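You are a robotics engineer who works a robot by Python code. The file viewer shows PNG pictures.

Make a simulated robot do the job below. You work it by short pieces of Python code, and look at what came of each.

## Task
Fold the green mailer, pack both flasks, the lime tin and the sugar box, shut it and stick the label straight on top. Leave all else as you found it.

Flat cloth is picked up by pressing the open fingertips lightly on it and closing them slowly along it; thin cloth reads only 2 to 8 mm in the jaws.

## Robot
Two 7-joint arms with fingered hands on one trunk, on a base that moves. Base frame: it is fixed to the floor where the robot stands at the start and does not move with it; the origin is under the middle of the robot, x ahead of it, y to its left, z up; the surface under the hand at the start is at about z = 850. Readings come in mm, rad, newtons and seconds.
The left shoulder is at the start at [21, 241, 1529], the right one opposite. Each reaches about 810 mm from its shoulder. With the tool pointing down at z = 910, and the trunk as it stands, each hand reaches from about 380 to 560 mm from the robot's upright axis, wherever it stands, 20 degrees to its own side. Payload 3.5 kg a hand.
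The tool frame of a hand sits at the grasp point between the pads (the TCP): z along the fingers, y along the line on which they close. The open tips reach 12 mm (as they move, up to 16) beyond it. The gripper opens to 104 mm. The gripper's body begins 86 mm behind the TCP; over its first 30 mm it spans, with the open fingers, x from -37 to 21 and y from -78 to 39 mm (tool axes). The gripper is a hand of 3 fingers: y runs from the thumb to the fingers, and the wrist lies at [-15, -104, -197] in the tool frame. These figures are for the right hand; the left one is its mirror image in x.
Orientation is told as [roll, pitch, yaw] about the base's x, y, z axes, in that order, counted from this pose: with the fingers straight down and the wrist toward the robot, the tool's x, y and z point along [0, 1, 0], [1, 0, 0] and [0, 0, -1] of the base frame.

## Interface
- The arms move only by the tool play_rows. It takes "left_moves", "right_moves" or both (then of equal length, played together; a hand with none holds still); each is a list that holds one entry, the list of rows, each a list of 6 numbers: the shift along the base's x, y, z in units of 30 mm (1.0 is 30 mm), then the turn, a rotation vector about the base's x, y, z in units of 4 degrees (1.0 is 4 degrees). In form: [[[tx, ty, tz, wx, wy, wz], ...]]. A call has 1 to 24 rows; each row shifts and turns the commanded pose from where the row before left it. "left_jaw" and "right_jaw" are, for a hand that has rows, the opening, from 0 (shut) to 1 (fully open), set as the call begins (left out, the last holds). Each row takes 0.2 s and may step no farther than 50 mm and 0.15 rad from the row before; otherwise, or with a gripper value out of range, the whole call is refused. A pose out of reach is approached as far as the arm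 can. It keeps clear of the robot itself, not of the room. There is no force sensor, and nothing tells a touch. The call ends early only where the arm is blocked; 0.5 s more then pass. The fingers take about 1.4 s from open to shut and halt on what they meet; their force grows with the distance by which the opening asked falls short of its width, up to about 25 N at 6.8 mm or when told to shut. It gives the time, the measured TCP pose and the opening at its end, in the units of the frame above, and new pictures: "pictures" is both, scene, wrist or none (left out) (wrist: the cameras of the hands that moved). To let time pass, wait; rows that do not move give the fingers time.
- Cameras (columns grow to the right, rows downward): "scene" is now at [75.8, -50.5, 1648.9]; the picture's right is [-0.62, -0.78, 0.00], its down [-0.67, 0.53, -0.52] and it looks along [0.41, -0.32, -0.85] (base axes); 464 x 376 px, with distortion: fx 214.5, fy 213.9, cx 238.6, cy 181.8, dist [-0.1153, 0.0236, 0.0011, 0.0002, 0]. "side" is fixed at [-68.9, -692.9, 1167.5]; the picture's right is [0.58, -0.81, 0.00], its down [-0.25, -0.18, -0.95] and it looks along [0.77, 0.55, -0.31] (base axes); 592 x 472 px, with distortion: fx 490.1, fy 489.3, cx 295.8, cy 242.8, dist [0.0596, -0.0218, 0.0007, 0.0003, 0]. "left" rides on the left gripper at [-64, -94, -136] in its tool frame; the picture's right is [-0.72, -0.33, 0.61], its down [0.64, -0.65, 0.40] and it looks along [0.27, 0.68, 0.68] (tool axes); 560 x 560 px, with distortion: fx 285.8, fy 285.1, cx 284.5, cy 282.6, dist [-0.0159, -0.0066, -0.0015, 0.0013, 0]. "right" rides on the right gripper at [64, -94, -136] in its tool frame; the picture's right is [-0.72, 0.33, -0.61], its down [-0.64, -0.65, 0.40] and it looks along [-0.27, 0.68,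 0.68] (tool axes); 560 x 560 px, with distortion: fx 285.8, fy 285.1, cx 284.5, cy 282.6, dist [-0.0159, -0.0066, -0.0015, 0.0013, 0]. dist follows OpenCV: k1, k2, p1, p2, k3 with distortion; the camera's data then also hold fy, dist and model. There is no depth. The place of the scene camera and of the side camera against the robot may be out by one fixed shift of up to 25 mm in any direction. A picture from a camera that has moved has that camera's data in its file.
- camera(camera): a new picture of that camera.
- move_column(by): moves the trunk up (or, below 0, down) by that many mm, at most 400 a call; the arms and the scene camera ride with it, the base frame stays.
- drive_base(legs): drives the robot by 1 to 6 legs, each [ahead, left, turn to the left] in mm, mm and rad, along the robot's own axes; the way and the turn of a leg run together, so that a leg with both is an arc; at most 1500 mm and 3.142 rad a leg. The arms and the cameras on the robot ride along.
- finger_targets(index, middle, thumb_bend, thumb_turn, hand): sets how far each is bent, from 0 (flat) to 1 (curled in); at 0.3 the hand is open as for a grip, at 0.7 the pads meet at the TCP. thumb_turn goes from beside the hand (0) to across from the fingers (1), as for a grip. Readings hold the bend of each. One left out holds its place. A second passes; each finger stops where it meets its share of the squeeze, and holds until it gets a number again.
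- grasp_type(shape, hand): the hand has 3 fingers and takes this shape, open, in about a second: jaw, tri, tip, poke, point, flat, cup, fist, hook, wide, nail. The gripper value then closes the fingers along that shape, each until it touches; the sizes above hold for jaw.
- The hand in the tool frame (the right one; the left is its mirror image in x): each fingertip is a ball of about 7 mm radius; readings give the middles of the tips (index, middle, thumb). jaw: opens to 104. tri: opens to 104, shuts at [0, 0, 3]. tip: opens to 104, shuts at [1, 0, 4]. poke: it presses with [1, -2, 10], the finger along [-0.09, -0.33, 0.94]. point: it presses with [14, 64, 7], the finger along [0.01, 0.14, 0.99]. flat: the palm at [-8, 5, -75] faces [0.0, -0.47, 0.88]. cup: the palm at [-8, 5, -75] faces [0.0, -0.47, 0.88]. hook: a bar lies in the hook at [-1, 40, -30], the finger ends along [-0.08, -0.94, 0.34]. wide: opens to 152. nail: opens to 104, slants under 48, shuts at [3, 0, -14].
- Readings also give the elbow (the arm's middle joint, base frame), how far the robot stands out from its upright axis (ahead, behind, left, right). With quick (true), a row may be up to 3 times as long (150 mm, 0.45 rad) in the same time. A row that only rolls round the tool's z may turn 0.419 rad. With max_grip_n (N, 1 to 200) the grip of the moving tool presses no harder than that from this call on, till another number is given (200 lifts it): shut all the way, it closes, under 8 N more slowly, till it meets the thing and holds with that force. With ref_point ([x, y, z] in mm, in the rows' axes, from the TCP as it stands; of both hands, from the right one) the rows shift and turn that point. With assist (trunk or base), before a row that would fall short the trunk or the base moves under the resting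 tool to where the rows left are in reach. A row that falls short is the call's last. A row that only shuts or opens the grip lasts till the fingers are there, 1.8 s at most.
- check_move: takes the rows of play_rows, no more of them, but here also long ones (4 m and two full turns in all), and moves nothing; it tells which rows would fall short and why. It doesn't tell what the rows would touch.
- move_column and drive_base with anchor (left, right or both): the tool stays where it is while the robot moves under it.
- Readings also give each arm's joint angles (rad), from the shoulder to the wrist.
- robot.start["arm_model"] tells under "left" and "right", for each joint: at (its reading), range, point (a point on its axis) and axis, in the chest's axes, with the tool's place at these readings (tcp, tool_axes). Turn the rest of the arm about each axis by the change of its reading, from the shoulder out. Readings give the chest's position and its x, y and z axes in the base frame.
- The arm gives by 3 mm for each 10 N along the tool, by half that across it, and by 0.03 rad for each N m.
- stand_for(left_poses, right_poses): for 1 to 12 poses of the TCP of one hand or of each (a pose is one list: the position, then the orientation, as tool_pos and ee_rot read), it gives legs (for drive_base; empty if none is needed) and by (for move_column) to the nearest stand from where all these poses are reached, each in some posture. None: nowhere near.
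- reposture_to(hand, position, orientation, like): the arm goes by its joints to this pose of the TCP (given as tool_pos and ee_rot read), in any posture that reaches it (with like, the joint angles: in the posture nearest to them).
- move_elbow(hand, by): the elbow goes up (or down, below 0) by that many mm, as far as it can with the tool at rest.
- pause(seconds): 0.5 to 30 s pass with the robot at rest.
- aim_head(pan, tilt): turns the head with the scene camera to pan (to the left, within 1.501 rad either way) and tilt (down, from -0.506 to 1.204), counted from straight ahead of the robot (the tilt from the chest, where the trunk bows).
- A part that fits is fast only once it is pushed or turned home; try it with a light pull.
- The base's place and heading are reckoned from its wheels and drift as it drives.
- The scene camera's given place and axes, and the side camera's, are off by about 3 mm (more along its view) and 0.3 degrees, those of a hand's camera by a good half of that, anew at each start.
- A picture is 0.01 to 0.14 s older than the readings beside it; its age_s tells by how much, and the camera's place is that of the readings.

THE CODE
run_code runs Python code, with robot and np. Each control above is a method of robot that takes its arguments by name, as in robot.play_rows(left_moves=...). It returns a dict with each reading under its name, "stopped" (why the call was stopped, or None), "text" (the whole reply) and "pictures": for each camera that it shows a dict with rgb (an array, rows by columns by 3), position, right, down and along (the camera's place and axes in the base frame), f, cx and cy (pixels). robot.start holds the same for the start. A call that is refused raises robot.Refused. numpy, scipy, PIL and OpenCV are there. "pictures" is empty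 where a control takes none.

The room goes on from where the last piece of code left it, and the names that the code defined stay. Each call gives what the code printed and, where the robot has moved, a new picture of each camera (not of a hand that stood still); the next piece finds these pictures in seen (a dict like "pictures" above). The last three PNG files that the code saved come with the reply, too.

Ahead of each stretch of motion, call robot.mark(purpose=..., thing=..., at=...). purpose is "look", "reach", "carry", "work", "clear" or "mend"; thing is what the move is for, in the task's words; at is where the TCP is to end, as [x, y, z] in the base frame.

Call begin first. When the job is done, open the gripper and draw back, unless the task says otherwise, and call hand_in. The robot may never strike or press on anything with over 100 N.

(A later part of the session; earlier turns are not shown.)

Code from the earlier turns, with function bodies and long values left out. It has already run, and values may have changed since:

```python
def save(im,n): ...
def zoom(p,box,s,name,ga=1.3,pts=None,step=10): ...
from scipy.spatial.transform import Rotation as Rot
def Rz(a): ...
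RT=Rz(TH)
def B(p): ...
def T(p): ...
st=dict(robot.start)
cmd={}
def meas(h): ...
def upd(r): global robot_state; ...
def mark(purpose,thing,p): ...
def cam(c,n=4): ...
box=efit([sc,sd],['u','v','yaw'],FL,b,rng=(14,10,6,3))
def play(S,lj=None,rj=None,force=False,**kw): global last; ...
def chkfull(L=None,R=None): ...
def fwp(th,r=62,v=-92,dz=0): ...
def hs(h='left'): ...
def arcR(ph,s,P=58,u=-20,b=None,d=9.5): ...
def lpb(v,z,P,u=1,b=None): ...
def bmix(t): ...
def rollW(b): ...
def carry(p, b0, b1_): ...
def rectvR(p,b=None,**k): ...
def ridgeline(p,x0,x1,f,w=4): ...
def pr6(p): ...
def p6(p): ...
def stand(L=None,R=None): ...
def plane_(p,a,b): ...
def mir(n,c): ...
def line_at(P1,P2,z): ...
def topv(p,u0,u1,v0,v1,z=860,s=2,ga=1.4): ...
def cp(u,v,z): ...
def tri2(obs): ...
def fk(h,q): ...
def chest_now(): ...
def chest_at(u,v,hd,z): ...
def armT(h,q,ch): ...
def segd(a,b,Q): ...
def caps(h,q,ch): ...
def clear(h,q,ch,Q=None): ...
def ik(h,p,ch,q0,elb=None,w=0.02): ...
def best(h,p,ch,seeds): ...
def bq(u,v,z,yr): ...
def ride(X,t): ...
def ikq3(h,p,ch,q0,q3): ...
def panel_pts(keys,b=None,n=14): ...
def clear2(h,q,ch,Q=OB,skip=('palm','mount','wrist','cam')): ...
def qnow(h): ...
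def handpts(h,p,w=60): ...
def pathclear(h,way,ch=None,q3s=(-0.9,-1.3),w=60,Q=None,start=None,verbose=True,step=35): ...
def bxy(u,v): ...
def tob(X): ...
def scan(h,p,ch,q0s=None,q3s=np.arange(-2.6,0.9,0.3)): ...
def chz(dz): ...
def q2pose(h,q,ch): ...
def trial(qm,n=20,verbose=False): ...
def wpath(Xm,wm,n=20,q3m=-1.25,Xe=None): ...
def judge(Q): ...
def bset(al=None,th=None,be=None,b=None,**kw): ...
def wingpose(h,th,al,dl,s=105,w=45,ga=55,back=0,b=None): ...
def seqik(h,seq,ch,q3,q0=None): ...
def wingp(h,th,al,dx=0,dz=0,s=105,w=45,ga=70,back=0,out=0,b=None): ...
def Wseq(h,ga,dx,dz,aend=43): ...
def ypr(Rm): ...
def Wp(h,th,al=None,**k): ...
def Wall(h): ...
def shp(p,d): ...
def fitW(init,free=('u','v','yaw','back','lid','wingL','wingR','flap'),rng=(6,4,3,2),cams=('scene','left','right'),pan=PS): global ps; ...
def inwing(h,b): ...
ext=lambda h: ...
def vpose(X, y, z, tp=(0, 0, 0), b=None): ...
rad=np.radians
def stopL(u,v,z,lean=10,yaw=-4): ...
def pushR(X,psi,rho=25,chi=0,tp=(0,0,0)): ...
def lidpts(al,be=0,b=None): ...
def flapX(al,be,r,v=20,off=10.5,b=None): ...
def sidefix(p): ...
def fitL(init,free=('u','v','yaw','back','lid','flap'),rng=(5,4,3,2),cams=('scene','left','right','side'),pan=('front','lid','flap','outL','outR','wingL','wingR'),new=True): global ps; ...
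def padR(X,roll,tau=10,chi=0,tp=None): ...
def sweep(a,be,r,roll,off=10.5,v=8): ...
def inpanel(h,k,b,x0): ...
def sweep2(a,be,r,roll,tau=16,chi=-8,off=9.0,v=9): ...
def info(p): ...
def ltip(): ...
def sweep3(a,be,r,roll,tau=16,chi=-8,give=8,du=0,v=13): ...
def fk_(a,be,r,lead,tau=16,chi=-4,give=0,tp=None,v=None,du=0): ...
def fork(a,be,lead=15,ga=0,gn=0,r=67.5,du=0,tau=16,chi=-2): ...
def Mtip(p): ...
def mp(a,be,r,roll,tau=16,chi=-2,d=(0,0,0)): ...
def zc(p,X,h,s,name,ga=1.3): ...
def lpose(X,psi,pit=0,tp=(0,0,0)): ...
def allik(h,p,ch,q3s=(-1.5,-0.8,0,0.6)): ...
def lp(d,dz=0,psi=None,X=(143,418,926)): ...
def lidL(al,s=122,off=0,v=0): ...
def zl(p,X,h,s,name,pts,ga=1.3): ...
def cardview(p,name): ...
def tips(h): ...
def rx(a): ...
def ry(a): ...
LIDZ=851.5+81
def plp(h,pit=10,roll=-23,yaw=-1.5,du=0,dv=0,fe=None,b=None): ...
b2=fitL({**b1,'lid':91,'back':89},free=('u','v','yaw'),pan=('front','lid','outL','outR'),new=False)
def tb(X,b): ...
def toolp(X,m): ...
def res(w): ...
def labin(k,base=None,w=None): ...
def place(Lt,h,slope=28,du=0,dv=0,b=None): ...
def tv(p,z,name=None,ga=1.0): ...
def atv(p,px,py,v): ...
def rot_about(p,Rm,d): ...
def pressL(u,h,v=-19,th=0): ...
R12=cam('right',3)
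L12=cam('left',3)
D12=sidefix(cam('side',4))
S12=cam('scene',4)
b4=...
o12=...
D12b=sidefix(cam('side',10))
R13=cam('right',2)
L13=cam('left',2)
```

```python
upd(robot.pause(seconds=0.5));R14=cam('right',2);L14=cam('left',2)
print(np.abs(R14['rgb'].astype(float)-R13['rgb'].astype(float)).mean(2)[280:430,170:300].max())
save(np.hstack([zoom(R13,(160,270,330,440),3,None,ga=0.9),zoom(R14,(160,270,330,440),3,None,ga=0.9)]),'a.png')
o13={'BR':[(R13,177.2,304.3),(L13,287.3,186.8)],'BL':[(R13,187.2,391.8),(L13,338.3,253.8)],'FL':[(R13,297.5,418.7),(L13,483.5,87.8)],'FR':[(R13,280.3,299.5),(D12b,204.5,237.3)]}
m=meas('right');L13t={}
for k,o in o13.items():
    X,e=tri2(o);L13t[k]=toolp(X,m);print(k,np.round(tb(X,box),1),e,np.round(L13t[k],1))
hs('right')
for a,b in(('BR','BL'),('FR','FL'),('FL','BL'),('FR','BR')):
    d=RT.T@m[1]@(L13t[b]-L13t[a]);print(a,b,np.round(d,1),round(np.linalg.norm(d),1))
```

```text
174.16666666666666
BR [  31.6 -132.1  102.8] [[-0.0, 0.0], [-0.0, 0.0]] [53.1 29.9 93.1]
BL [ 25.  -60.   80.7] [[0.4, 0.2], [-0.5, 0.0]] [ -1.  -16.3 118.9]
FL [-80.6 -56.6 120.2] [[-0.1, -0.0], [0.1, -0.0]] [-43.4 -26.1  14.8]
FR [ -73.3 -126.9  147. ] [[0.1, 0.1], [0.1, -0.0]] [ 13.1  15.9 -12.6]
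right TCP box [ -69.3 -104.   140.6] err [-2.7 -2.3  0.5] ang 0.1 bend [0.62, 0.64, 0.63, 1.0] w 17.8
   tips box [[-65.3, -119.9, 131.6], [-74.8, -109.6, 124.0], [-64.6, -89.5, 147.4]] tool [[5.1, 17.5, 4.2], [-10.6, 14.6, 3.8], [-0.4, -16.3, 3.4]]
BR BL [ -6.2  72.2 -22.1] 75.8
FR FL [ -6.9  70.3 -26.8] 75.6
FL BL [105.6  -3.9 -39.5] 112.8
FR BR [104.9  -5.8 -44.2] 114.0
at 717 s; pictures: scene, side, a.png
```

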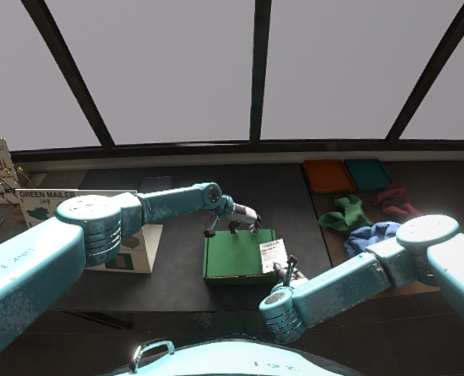

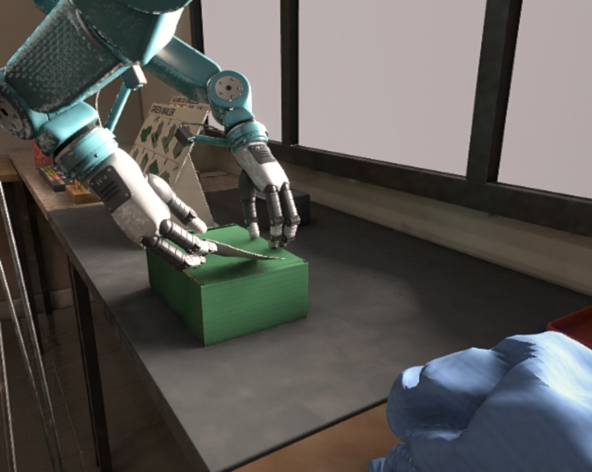

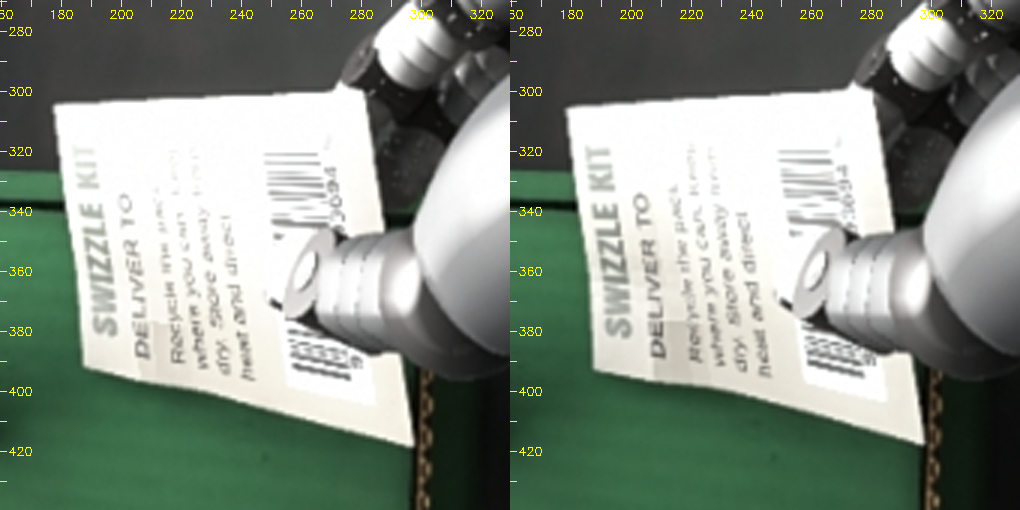

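```python
Lt=dict(L13t);Lt['k2R']=Lt['FR']
hv=place(Lt,24,slope=20)
for nm,x in dict(**Lt,tcp=[0,0,0],j1=[6,45,-25],j2=[-11,45,-25],j3=[-19,37,-25],j4=[-18,17,3],kn=[-11,45,-80],cam=[69,-99,-143],wr=[-15,-104,-197]).items():
    print(nm,np.round(tob(T(hv[0]+hv[1]@np.array(x,float)))-[0,0,931.5],1))
p0=cmd['right'];print(np.degrees(Rot.from_matrix(RT.T@hv[1]@p0[1].T@RT).as_rotvec()),np.round(T(hv[0])-T(p0[0]),1))
def mixp(a,b,t,tr=None):
    w=Rot.from_matrix(b[1]@a[1].T).as_rotvec();return a[0]+(b[0]-a[0])*t,Rot.from_rotvec(w*(t if tr is None else tr)).as_matrix()@a[1]
SR=[shp(mixp(p0,hv,t,tr),[0,0,dz]) for t,tr,dz in((0.0,0.25,4),(0.08,0.55,9),(0.25,0.8,10),(0.5,1,8),(0.75,1,4),(0.92,1,1),(1,1,0))]
pl=cmd['left'];hl=pressL(72,48,-12)
SL=[shp(pl,[0,0,12]),mixp(pl,hl,0.55),mixp(pl,hl,0.85)]+[hl]*4
print(chkfull(L=SL,R=SR))
mark('mend','label',hv)
r=play({'left':SL,'right':SR})
R15=cam('right',2);L15=cam('left',2);D15=sidefix(cam('side',3))
hs('right');hs('left')
m=meas('right');pr=[T(m[0]+m[1]@x) for x in L13t.values()]
zoom(R15,(160,270,330,440),6,'a.png',ga=0.9,pts=np.array([B(x) for x in pr]));zoom(L15,(280,130,560,410),4,'b.png',ga=1.0,pts=np.array([B(x) for x in pr]));zoom(D15,(170,180,310,290),8,'c.png',ga=1.0,pts=np.array([B(x) for x in pr]))
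```

```text
BR [ 59.5 -56.9  25. ]
BL [59.5 18.9 25. ]
FL [-48.1  19.7  58.9]
FR [-47.6 -55.7  64. ]
k2R [-47.6 -55.7  64. ]
tcp [-41.5 -32.3  64.9]
j1 [-66.2 -72.6  43.6]
j2 [-75.3 -60.4  35.9]
j3 [-78.3 -49.8  38.4]
j4 [-51.3 -28.8  42.2]
kn [-121.1  -79.2   59.9]
cam [-108.2  -69.9  235.6]
wr [-197.   -25.2  224.9]
[17.13445351 -3.41804496 -4.42989678] [25.4 69.2  4.7]
every row is in reach
right TCP box [-43.1 -34.5 144.9] err [-1.5 -2.2  0. ] ang 0.3 bend [0.62, 0.64, 0.63, 1.0] w 17.4
   tips box [[-40.1, -46.7, 132.3], [-47.8, -34.6, 127.1], [-37.9, -23.1, 155.9]] tool [[4.5, 16.7, 3.8], [-10.6, 14.6, 3.8], [-0.4, -16.3, 3.4]]
left TCP box [ 72.4 -13.7 138.7] err [ 0.4 -1.7 -0.8] ang 0.4 bend [0.54, 0.54, 0.54, 1.0] w 42.9
   tips box [[65.7, -41.7, 134.7], [83.6, -41.4, 135.5], [72.4, 15.2, 136.7]] tool [[-6.7, 28.0, 3.8], [11.2, 27.8, 3.2], [0.1, -28.9, 2.1]]
at 720 s; pictures: scene, right, left, side, a.png, b.png, c.png
```

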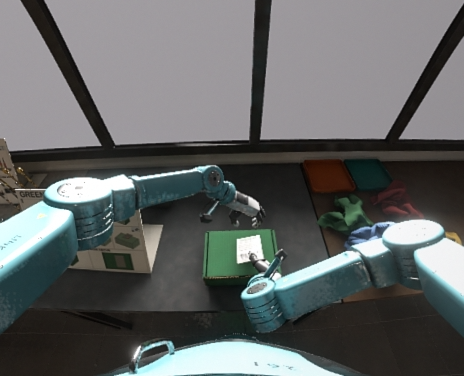

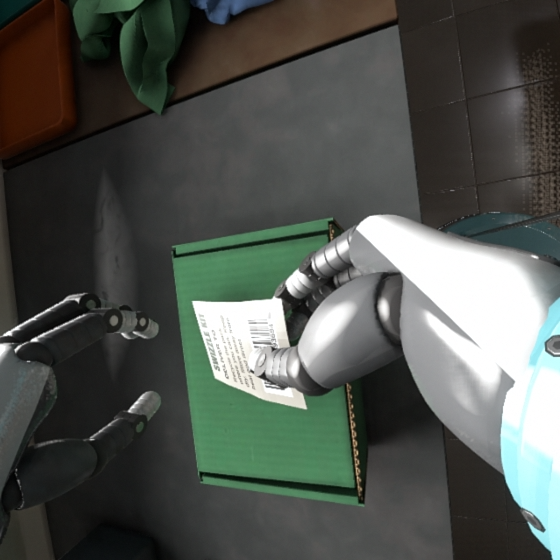

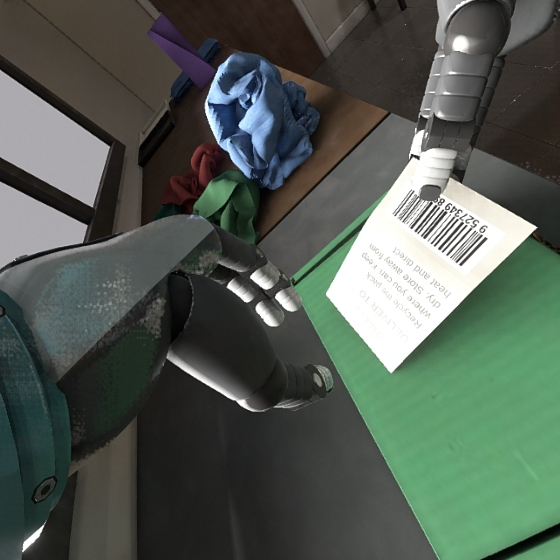

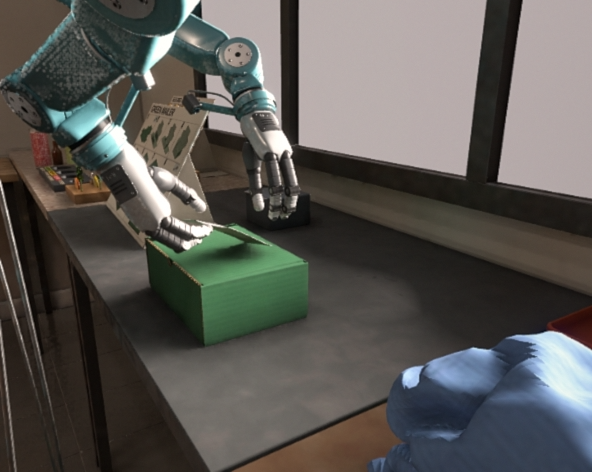

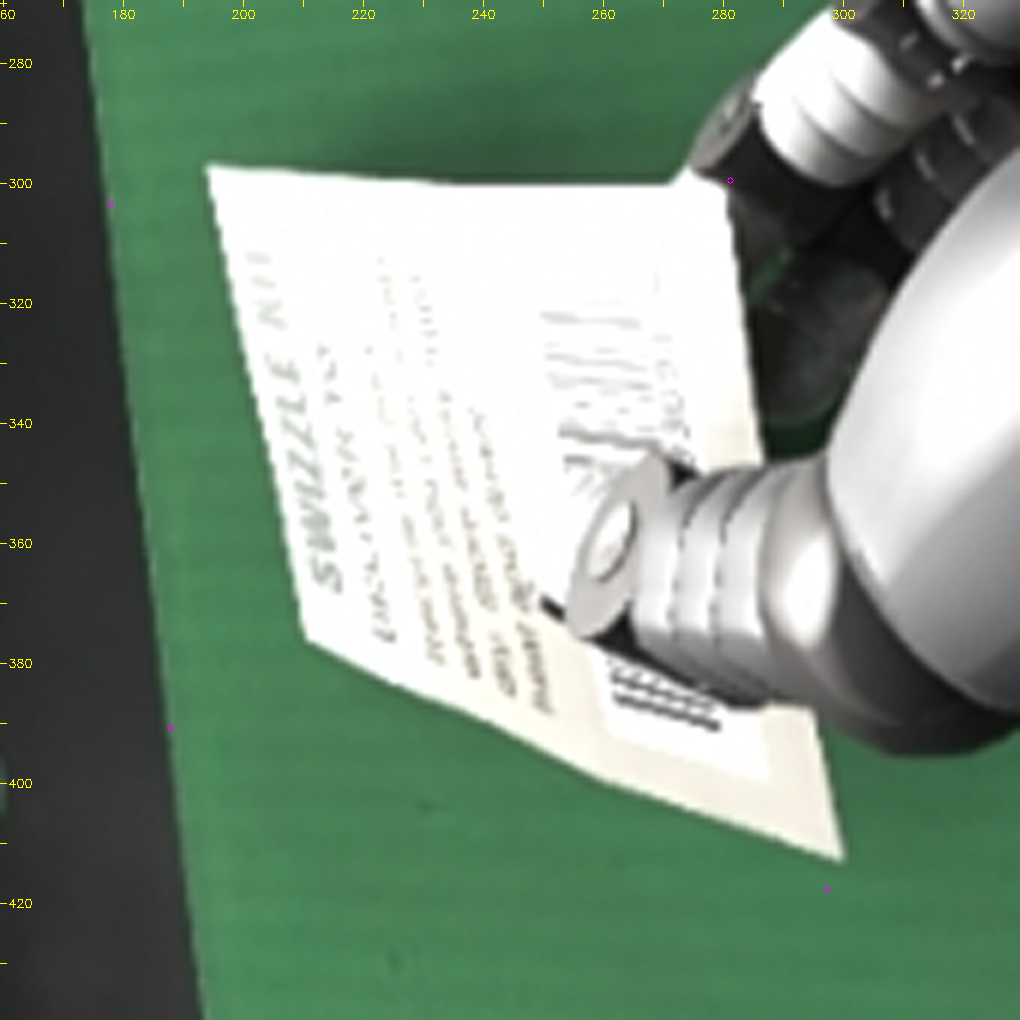

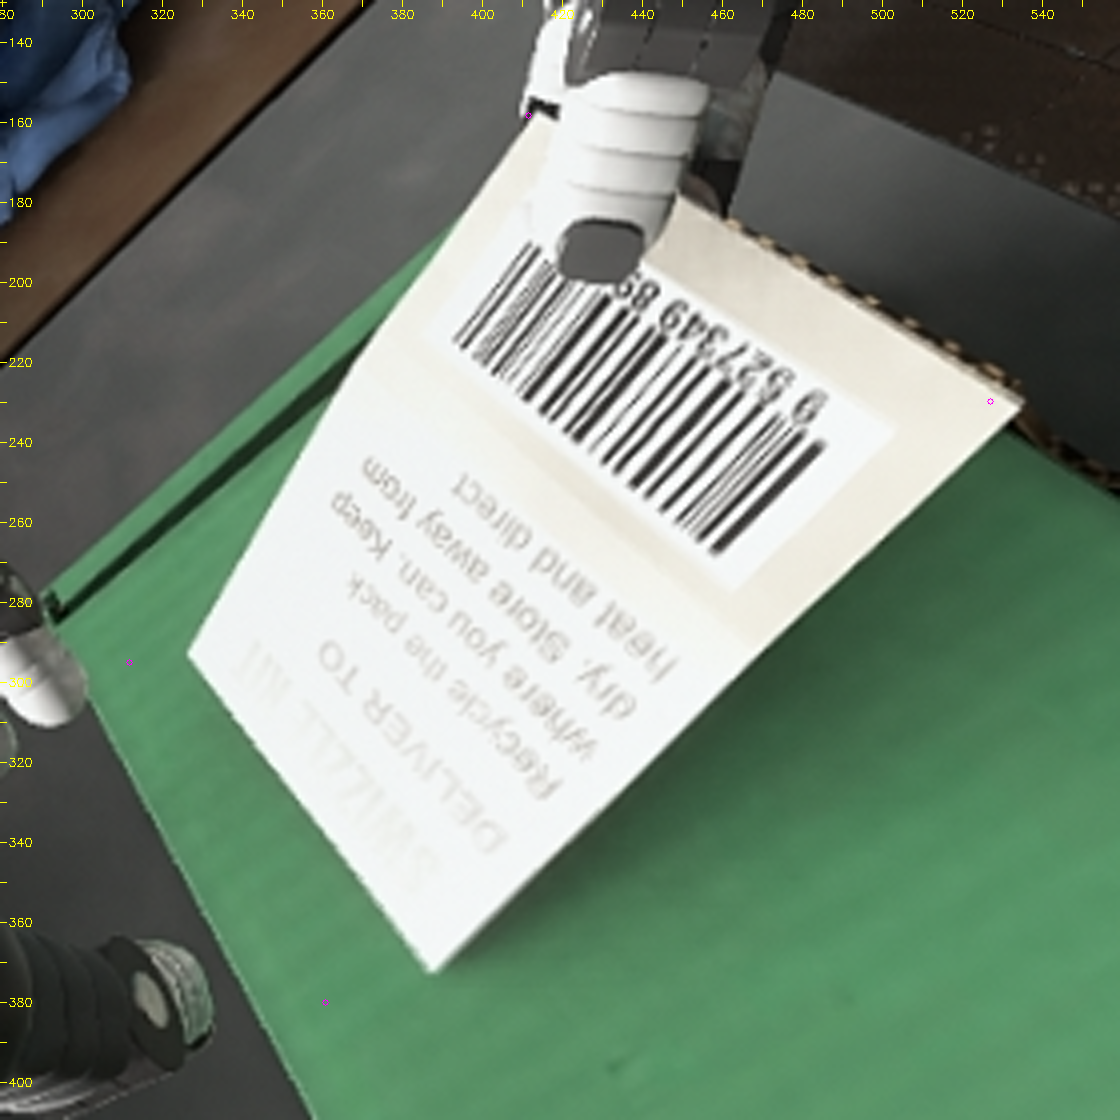

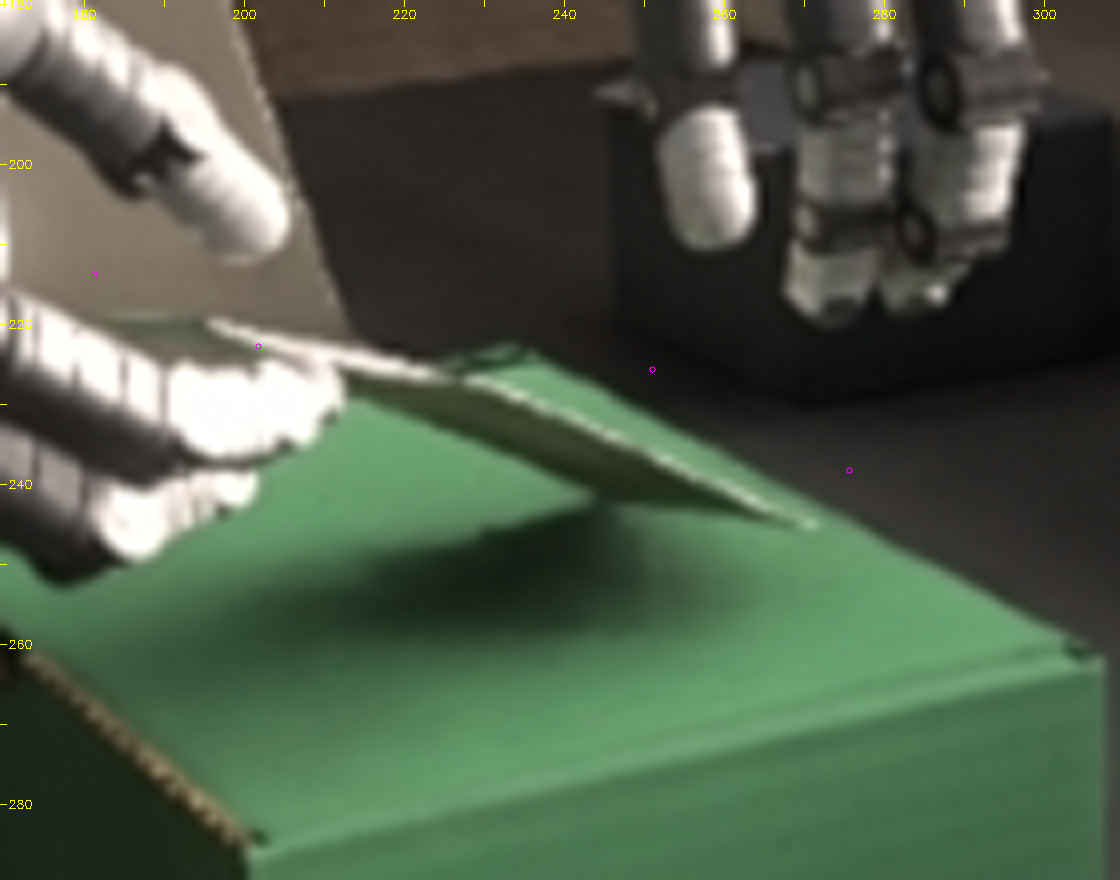

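```python
o15={'BR':[(R15,193.6,297),(L15,326,293)],'BL':[(R15,210.2,376.2),(L15,387.8,373.3)],'FL':[(R15,300,412.8),(L15,536,230.8)],'FR':[(R15,280.3,299.5),(L15,413,158.5)],'kL':[(R15,258.5,398.8),(L15,472,290.5)],'kR':[(R15,236,300),(L15,367,222)]}
m=meas('right');L15t={}
for k,o in o15.items():
    X,e=tri2(o);L15t[k]=toolp(X,m);print(k,np.round(tb(X,box),1),e)
tv(R15,LIDZ-1,'a.png');tv(L15,LIDZ-1,'b.png')
ps={'right':R15,'left':L15,'side':D15}
b5=fitL(b4,free=('u','v','yaw'),pan=('front','lid','outL','outR'),new=False,cams=('right','left'))
```

```text
BR [ 51.3 -62.9  91.7] [[0.4, 0.1], [-0.5, -0.0]]
BL [48.5 12.9 82. ] [[1.8, 0.8], [-3.0, -0.3]]
FL [-51.5  17.4 134.7] [[2.0, 1.7], [-4.8, 0.9]]
FR [-49.1 -57.7 143.9] [[0.9, 0.5], [-1.2, 0.2]]
kL [-17.6  15.8 120.8] [[3.0, 2.0], [-6.0, 0.3]]
kR [ -8.1 -59.3 126. ] [[-0.9, -0.4], [1.0, -0.1]]
{'u': np.float64(-76.1), 'v': np.float64(90.4), 'yaw': np.float64(1.0)} n [146, 45] med 0.78
alpha 0
at 720 s; pictures: a.png, b.png
```

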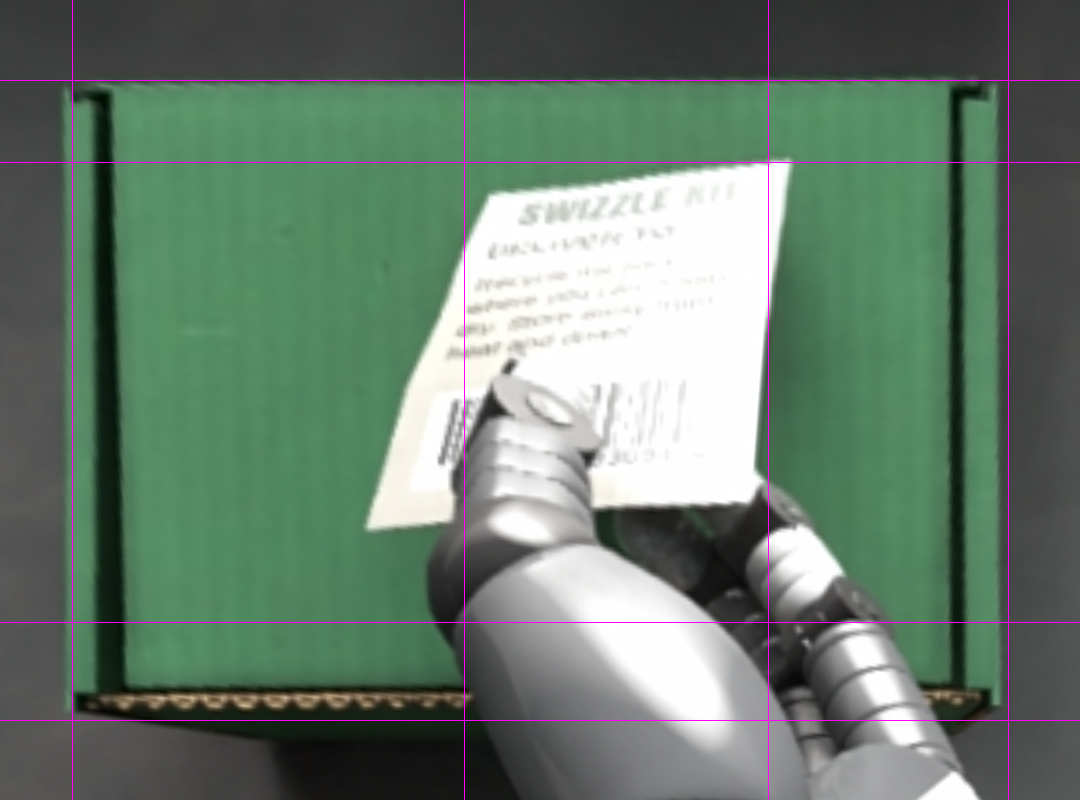

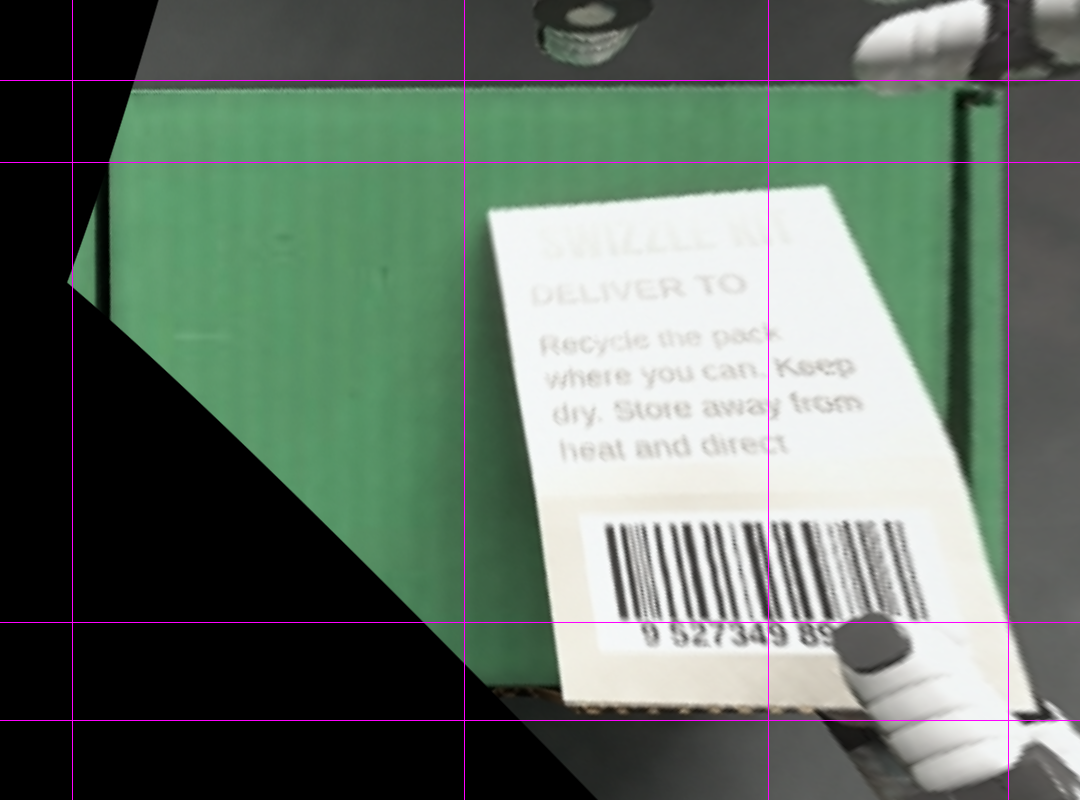

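```python
box.update(u=-77.3,v=91.5,yaw=0.1)
m=meas('right');p0=cmd['right']
Cn=L15t['FR']+(L15t['kR']-L15t['FR'])/np.linalg.norm(L15t['kR']-L15t['FR'])*8+(L15t['FL']-L15t['FR'])/75*7
C0=T(m[0]+m[1]@Cn);print(np.round(tb(C0,box),1))
Rm=ry(11)@Rz(rad(-1.3))@rx(7.2)
def about(Rm,d):
    R_=RT@Rm@RT.T@p0[1];return p0[0]+p0[1]@Cn+RT@np.array(d,float)-R_@Cn,R_
d=np.array([-37.5,-50,80+39.5])-tb(C0,box);print(np.round(d,1))
fin=about(Rm,d)
for nm,x in dict(**L15t,tcp=[0,0,0],j1=[6,45,-25],j2=[-11,45,-25],j3=[-19,37,-25],j4=[-18,17,3],kn=[-11,45,-80],cam=[69,-99,-143],wr=[-15,-104,-197]).items():
    print(nm,np.round(tob(T(fin[0]+fin[1]@np.array(x,float)))-[0,0,931.5],1))
SR=[about(Rz(rad(-1))@rx(5),[3,1,2]),about(Rz(rad(-1.3))@rx(7.2),[6,d[1],-2]),about(ry(3)@Rz(rad(-1.3))@rx(7.2),[6,d[1],-8]),about(ry(7)@Rz(rad(-1.3))@rx(7.2),[5.5,d[1],-15]),fin,fin]
SL=[pressL(68,44,-13),pressL(62,38,-15),pressL(55,31,-17),pressL(48,23,-17),pressL(42,15,-17),pressL(39,9,-17)]
print(chkfull(L=SL,R=SR))
```

```text
[-42.6 -51.2 139.8]
[  5.1   1.2 -20.3]
BR [ 45.7 -56.2 -27.1]
BL [ 45.1  20.2 -27. ]
FL [-42.7  20.9  44.4]
FR [-42.5 -54.8  44. ]
kL [-12.2  20.1  24. ]
kR [ -5.8 -55.3  18.3]
tcp [-35.2 -32.1  46.5]
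j1 [-65.5 -68.7  25.8]
j2 [-75.2 -55.4  21.4]
j3 [-77.1 -45.1  25.8]
j4 [-48.8 -25.5  26.7]
kn [-116.6  -75.6   51.4]
cam [-70.8 -88.9 221.2]
wr [-157.5  -40.6  233.1]
every row is in reach
at 720 s; pictures: scene, side
```

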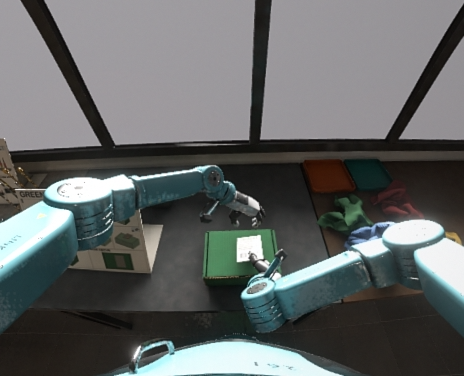

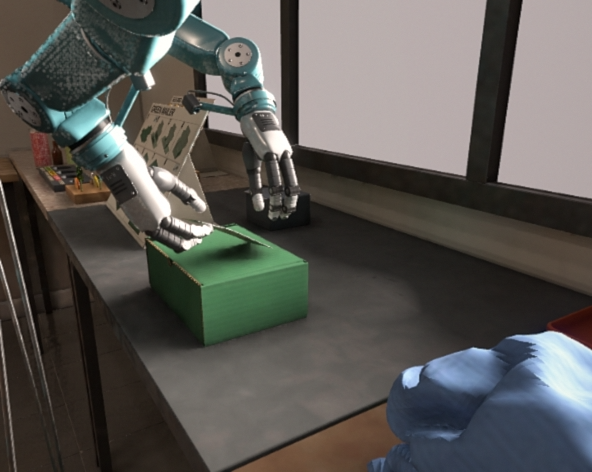

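```python
mark('mend','label',fin)
r=play({'left':SL,'right':SR})
R16=cam('right',2);L16=cam('left',2);D16=sidefix(cam('side',3))
hs('right');hs('left')
tv(R16,LIDZ-1,'a.png');tv(L16,LIDZ-1,'b.png');zoom(D16,(170,190,310,290),8,'c.png',ga=1.0)
```

```text
right TCP box [-36.3 -34.3 127.5] err [-1.2 -2.2  1. ] ang 0.1 bend [0.61, 0.64, 0.63, 1.0] w 17.3
   tips box [[-35.5, -45.1, 112.4], [-44.3, -31.9, 111.1], [-28.6, -24.6, 138.6]] tool [[5.0, 17.2, 4.9], [-10.6, 14.6, 3.8], [-0.4, -16.3, 3.4]]
left TCP box [ 40.1 -18.3  99.7] err [ 1.1 -1.3 -0.8] ang 0.5 bend [0.54, 0.54, 0.54, 1.0] w 42.9
   tips box [[33.3, -46.2, 95.7], [51.2, -46.1, 96.5], [40.4, 10.7, 97.7]] tool [[-6.7, 28.0, 3.8], [11.2, 27.8, 3.2], [0.1, -28.9, 2.1]]
at 722 s; pictures: scene, right, left, side, a.png, b.png, c.png
```

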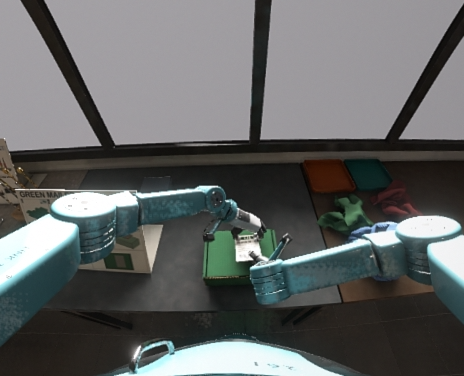

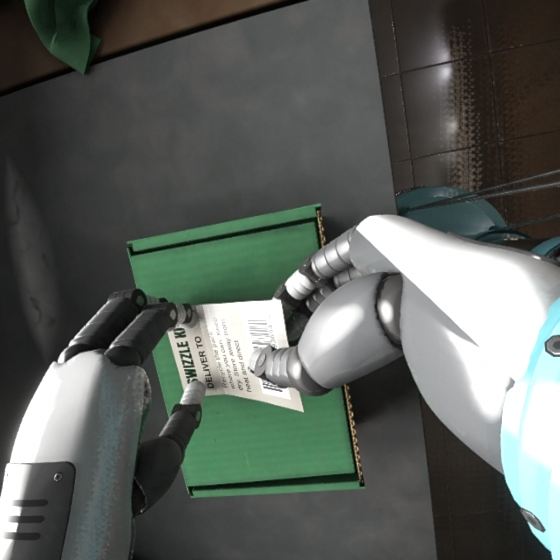

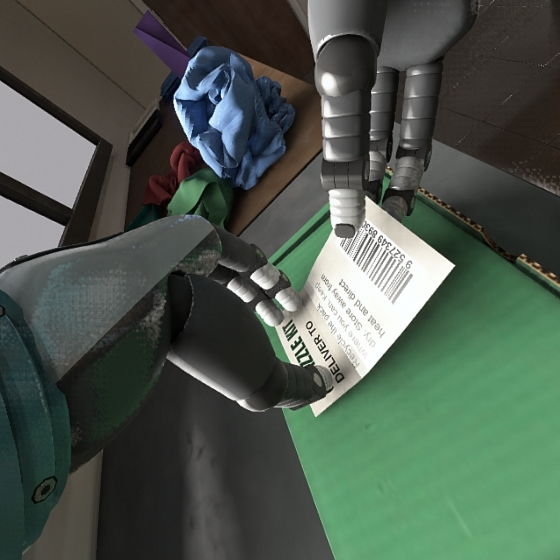

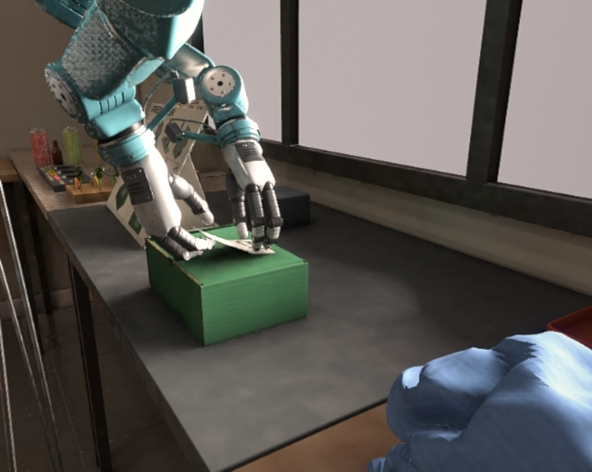

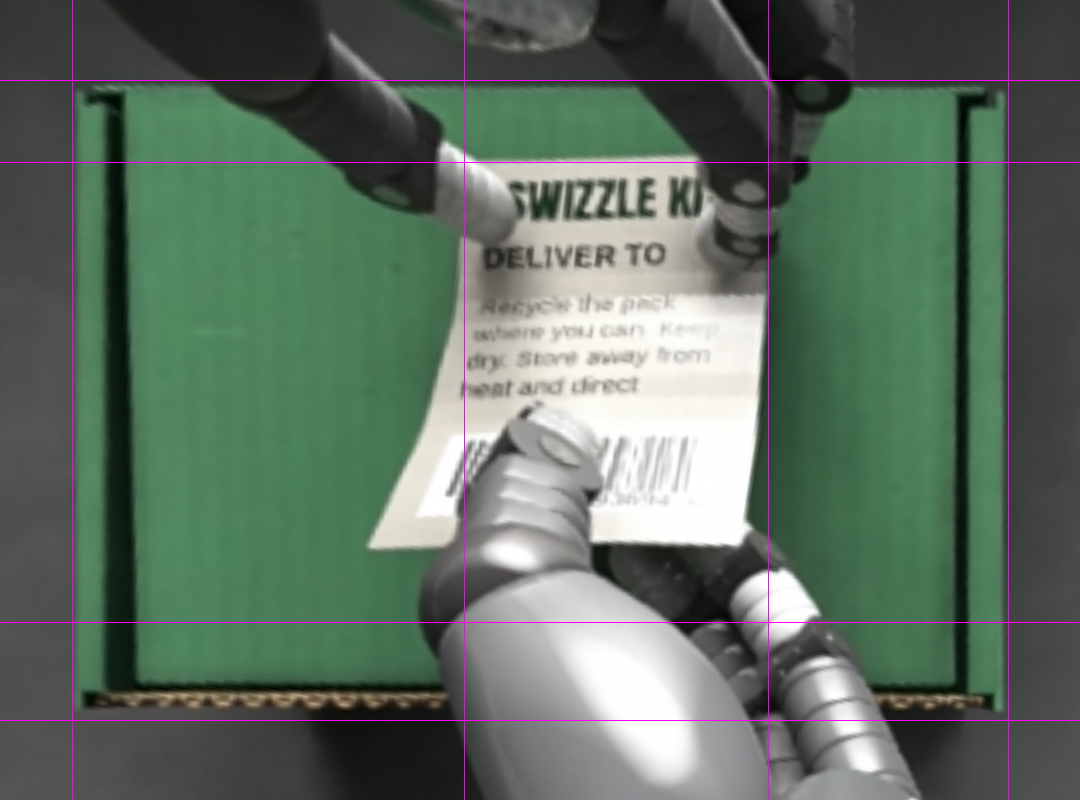

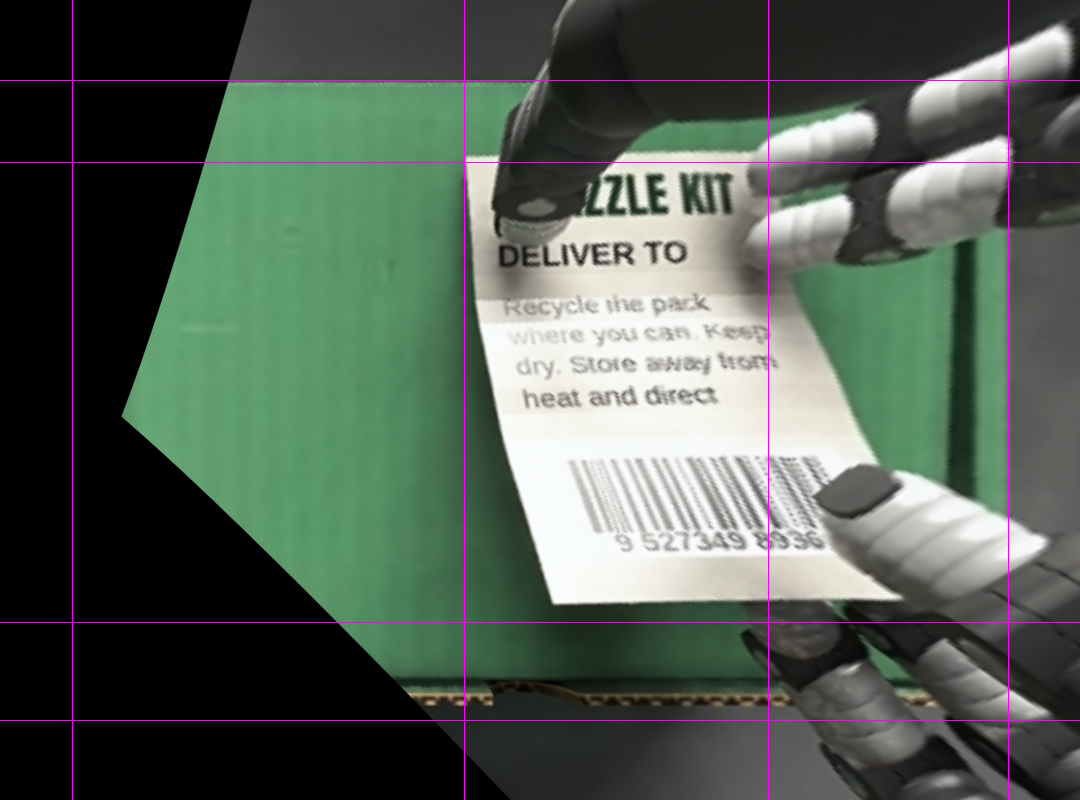

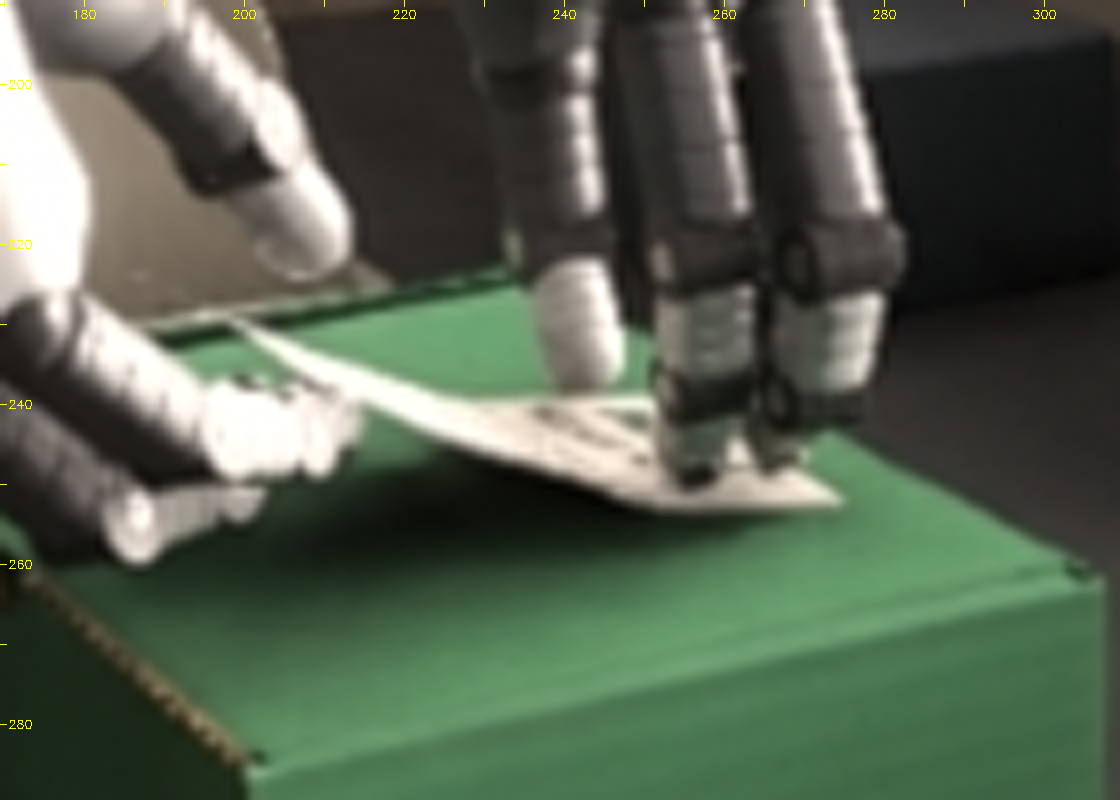

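```python
SL=[pressL(38,4,-17),pressL(37.5,0,-17),pressL(37.5,-3,-17),pressL(37.5,-5,-17)]
mark('work','label',SL[-1])
r=play({'left':SL})
R17=cam('right',2);L17=cam('left',2);D17=sidefix(cam('side',3))
hs('right');hs('left')
tv(R17,LIDZ-1,'a.png');tv(L17,LIDZ-1,'b.png');zoom(D17,(170,190,310,290),8,'c.png',ga=1.0)
```

```text
right TCP box [-36.8 -34.1 127.4] err [-1.7 -2.   0.9] ang 0.1 bend [0.62, 0.64, 0.63, 1.0] w 18.6
   tips box [[-36.6, -46.5, 112.9], [-44.8, -31.7, 111.0], [-29.1, -24.4, 138.5]] tool [[6.2, 17.7, 3.5], [-10.6, 14.6, 3.8], [-0.4, -16.3, 3.4]]
left TCP box [ 37.6 -19.5  94.5] err [ 0.1 -2.5  8. ] ang 0.7 bend [0.54, 0.55, 0.53, 1.0] w 43.5
   tips box [[30.6, -47.4, 90.6], [48.2, -46.7, 91.1], [37.9, 10.0, 91.7]] tool [[-6.7, 28.0, 3.8], [10.9, 27.1, 3.4], [0.0, -29.5, 2.9]]
at 724 s; pictures: scene, left, side, a.png, b.png, c.png
```

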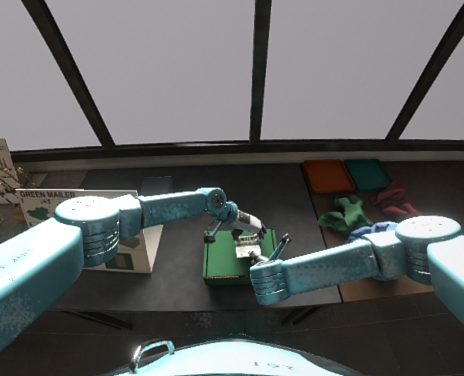

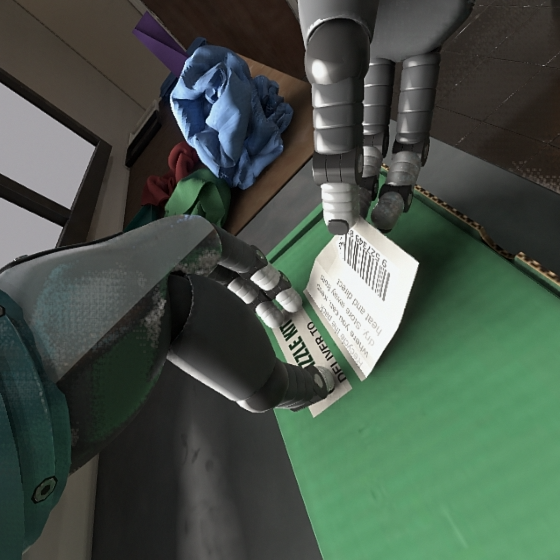

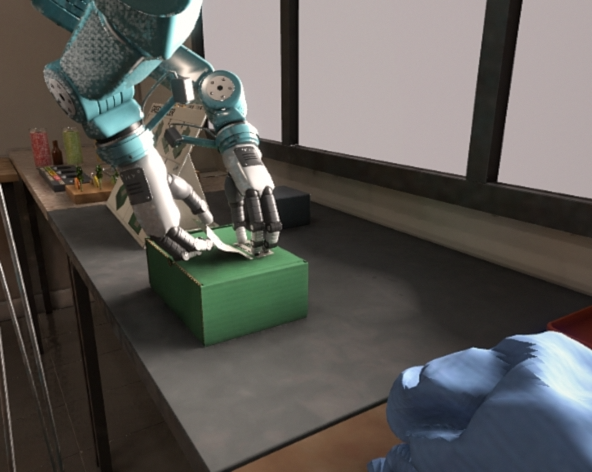

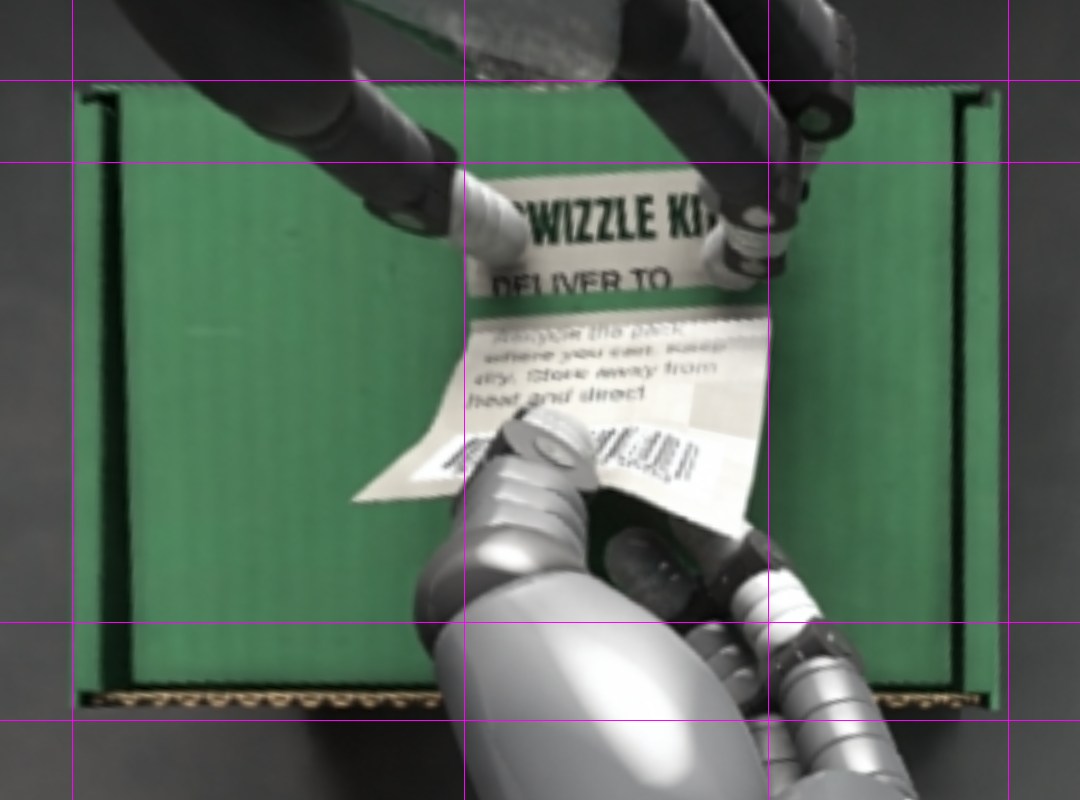

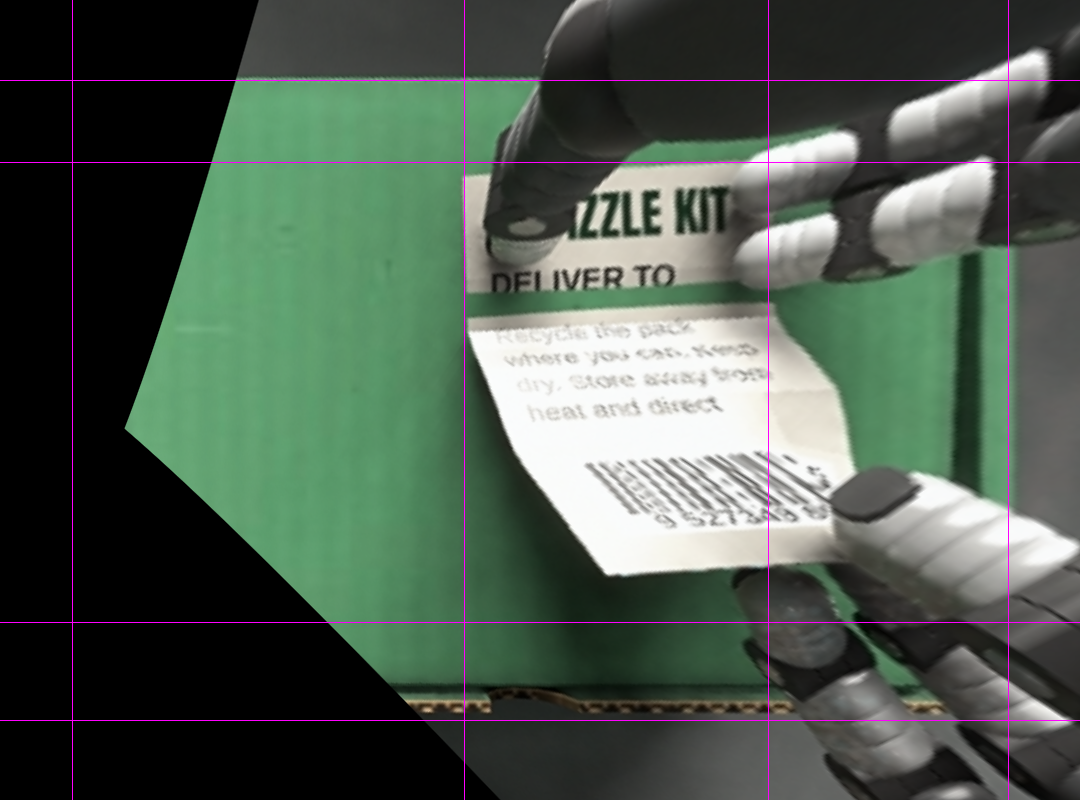

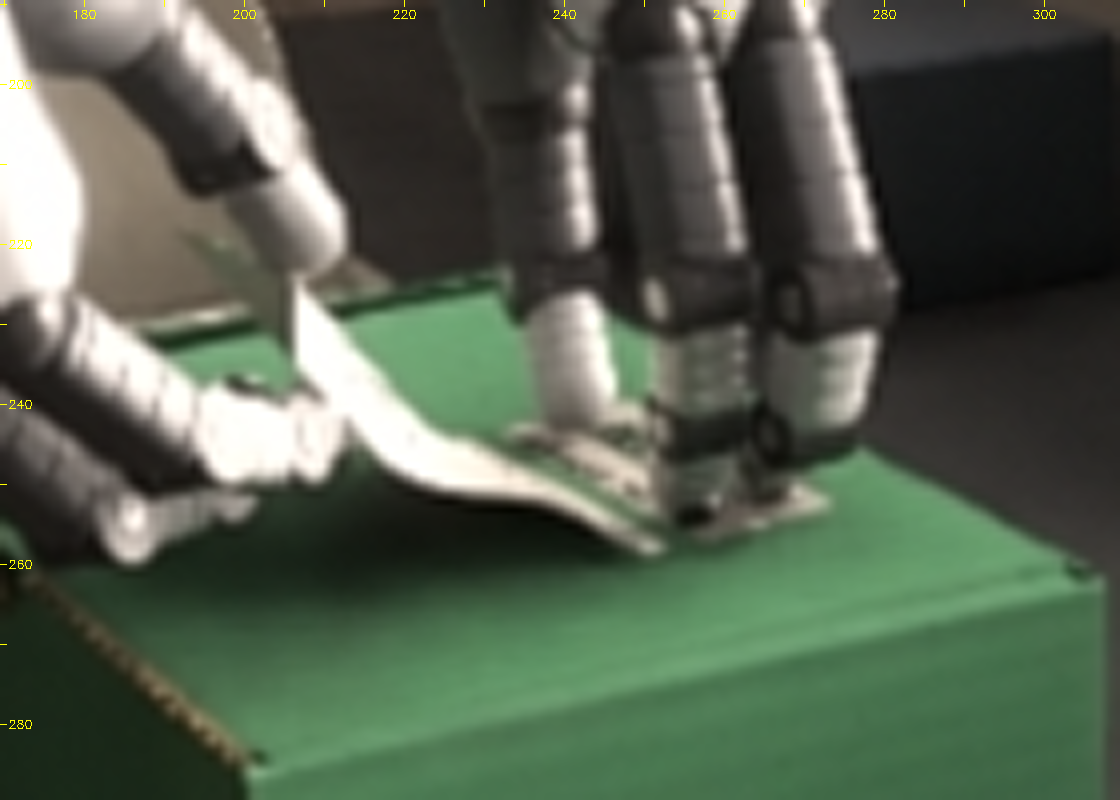

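```python
p0=cmd['right']
SR=[shp(p0,d) for d in([-3,0,0],[-7,0.5,0],[-12,1,0],[-17,1,0],[-22,1,0])]
mark('clear','label',shp(p0,[-45,-60,40]))
r=play({'right':SR})
R18=cam('right',2);L18=cam('left',2);D18=sidefix(cam('side',3))
hs('right');hs('left')
tv(R18,LIDZ-1,'a.png');tv(L18,LIDZ-1,'b.png');zoom(D18,(160,190,310,290),8,'c.png',ga=1.0)
```

```text
right TCP box [-58.  -31.3 127.1] err [-0.9 -0.2  0.6] ang 0.1 bend [0.63, 0.64, 0.64, 1.0] w 16.4
   tips box [[-57.3, -42.4, 114.0], [-66.0, -28.9, 110.7], [-50.3, -21.6, 138.2]] tool [[5.7, 15.8, 3.6], [-10.6, 14.6, 3.8], [-0.4, -16.3, 3.4]]
left TCP box [ 38.6 -20.4  93.3] err [ 1.1 -3.4  6.8] ang 0.4 bend [0.55, 0.54, 0.53, 1.0] w 42.7
   tips box [[32.3, -47.9, 90.1], [49.7, -48.7, 89.9], [38.9, 8.3, 90.0]] tool [[-6.3, 27.5, 3.3], [11.1, 28.3, 3.6], [0.3, -28.7, 3.2]]
at 726 s; pictures: scene, right, side, a.png, b.png, c.png
```

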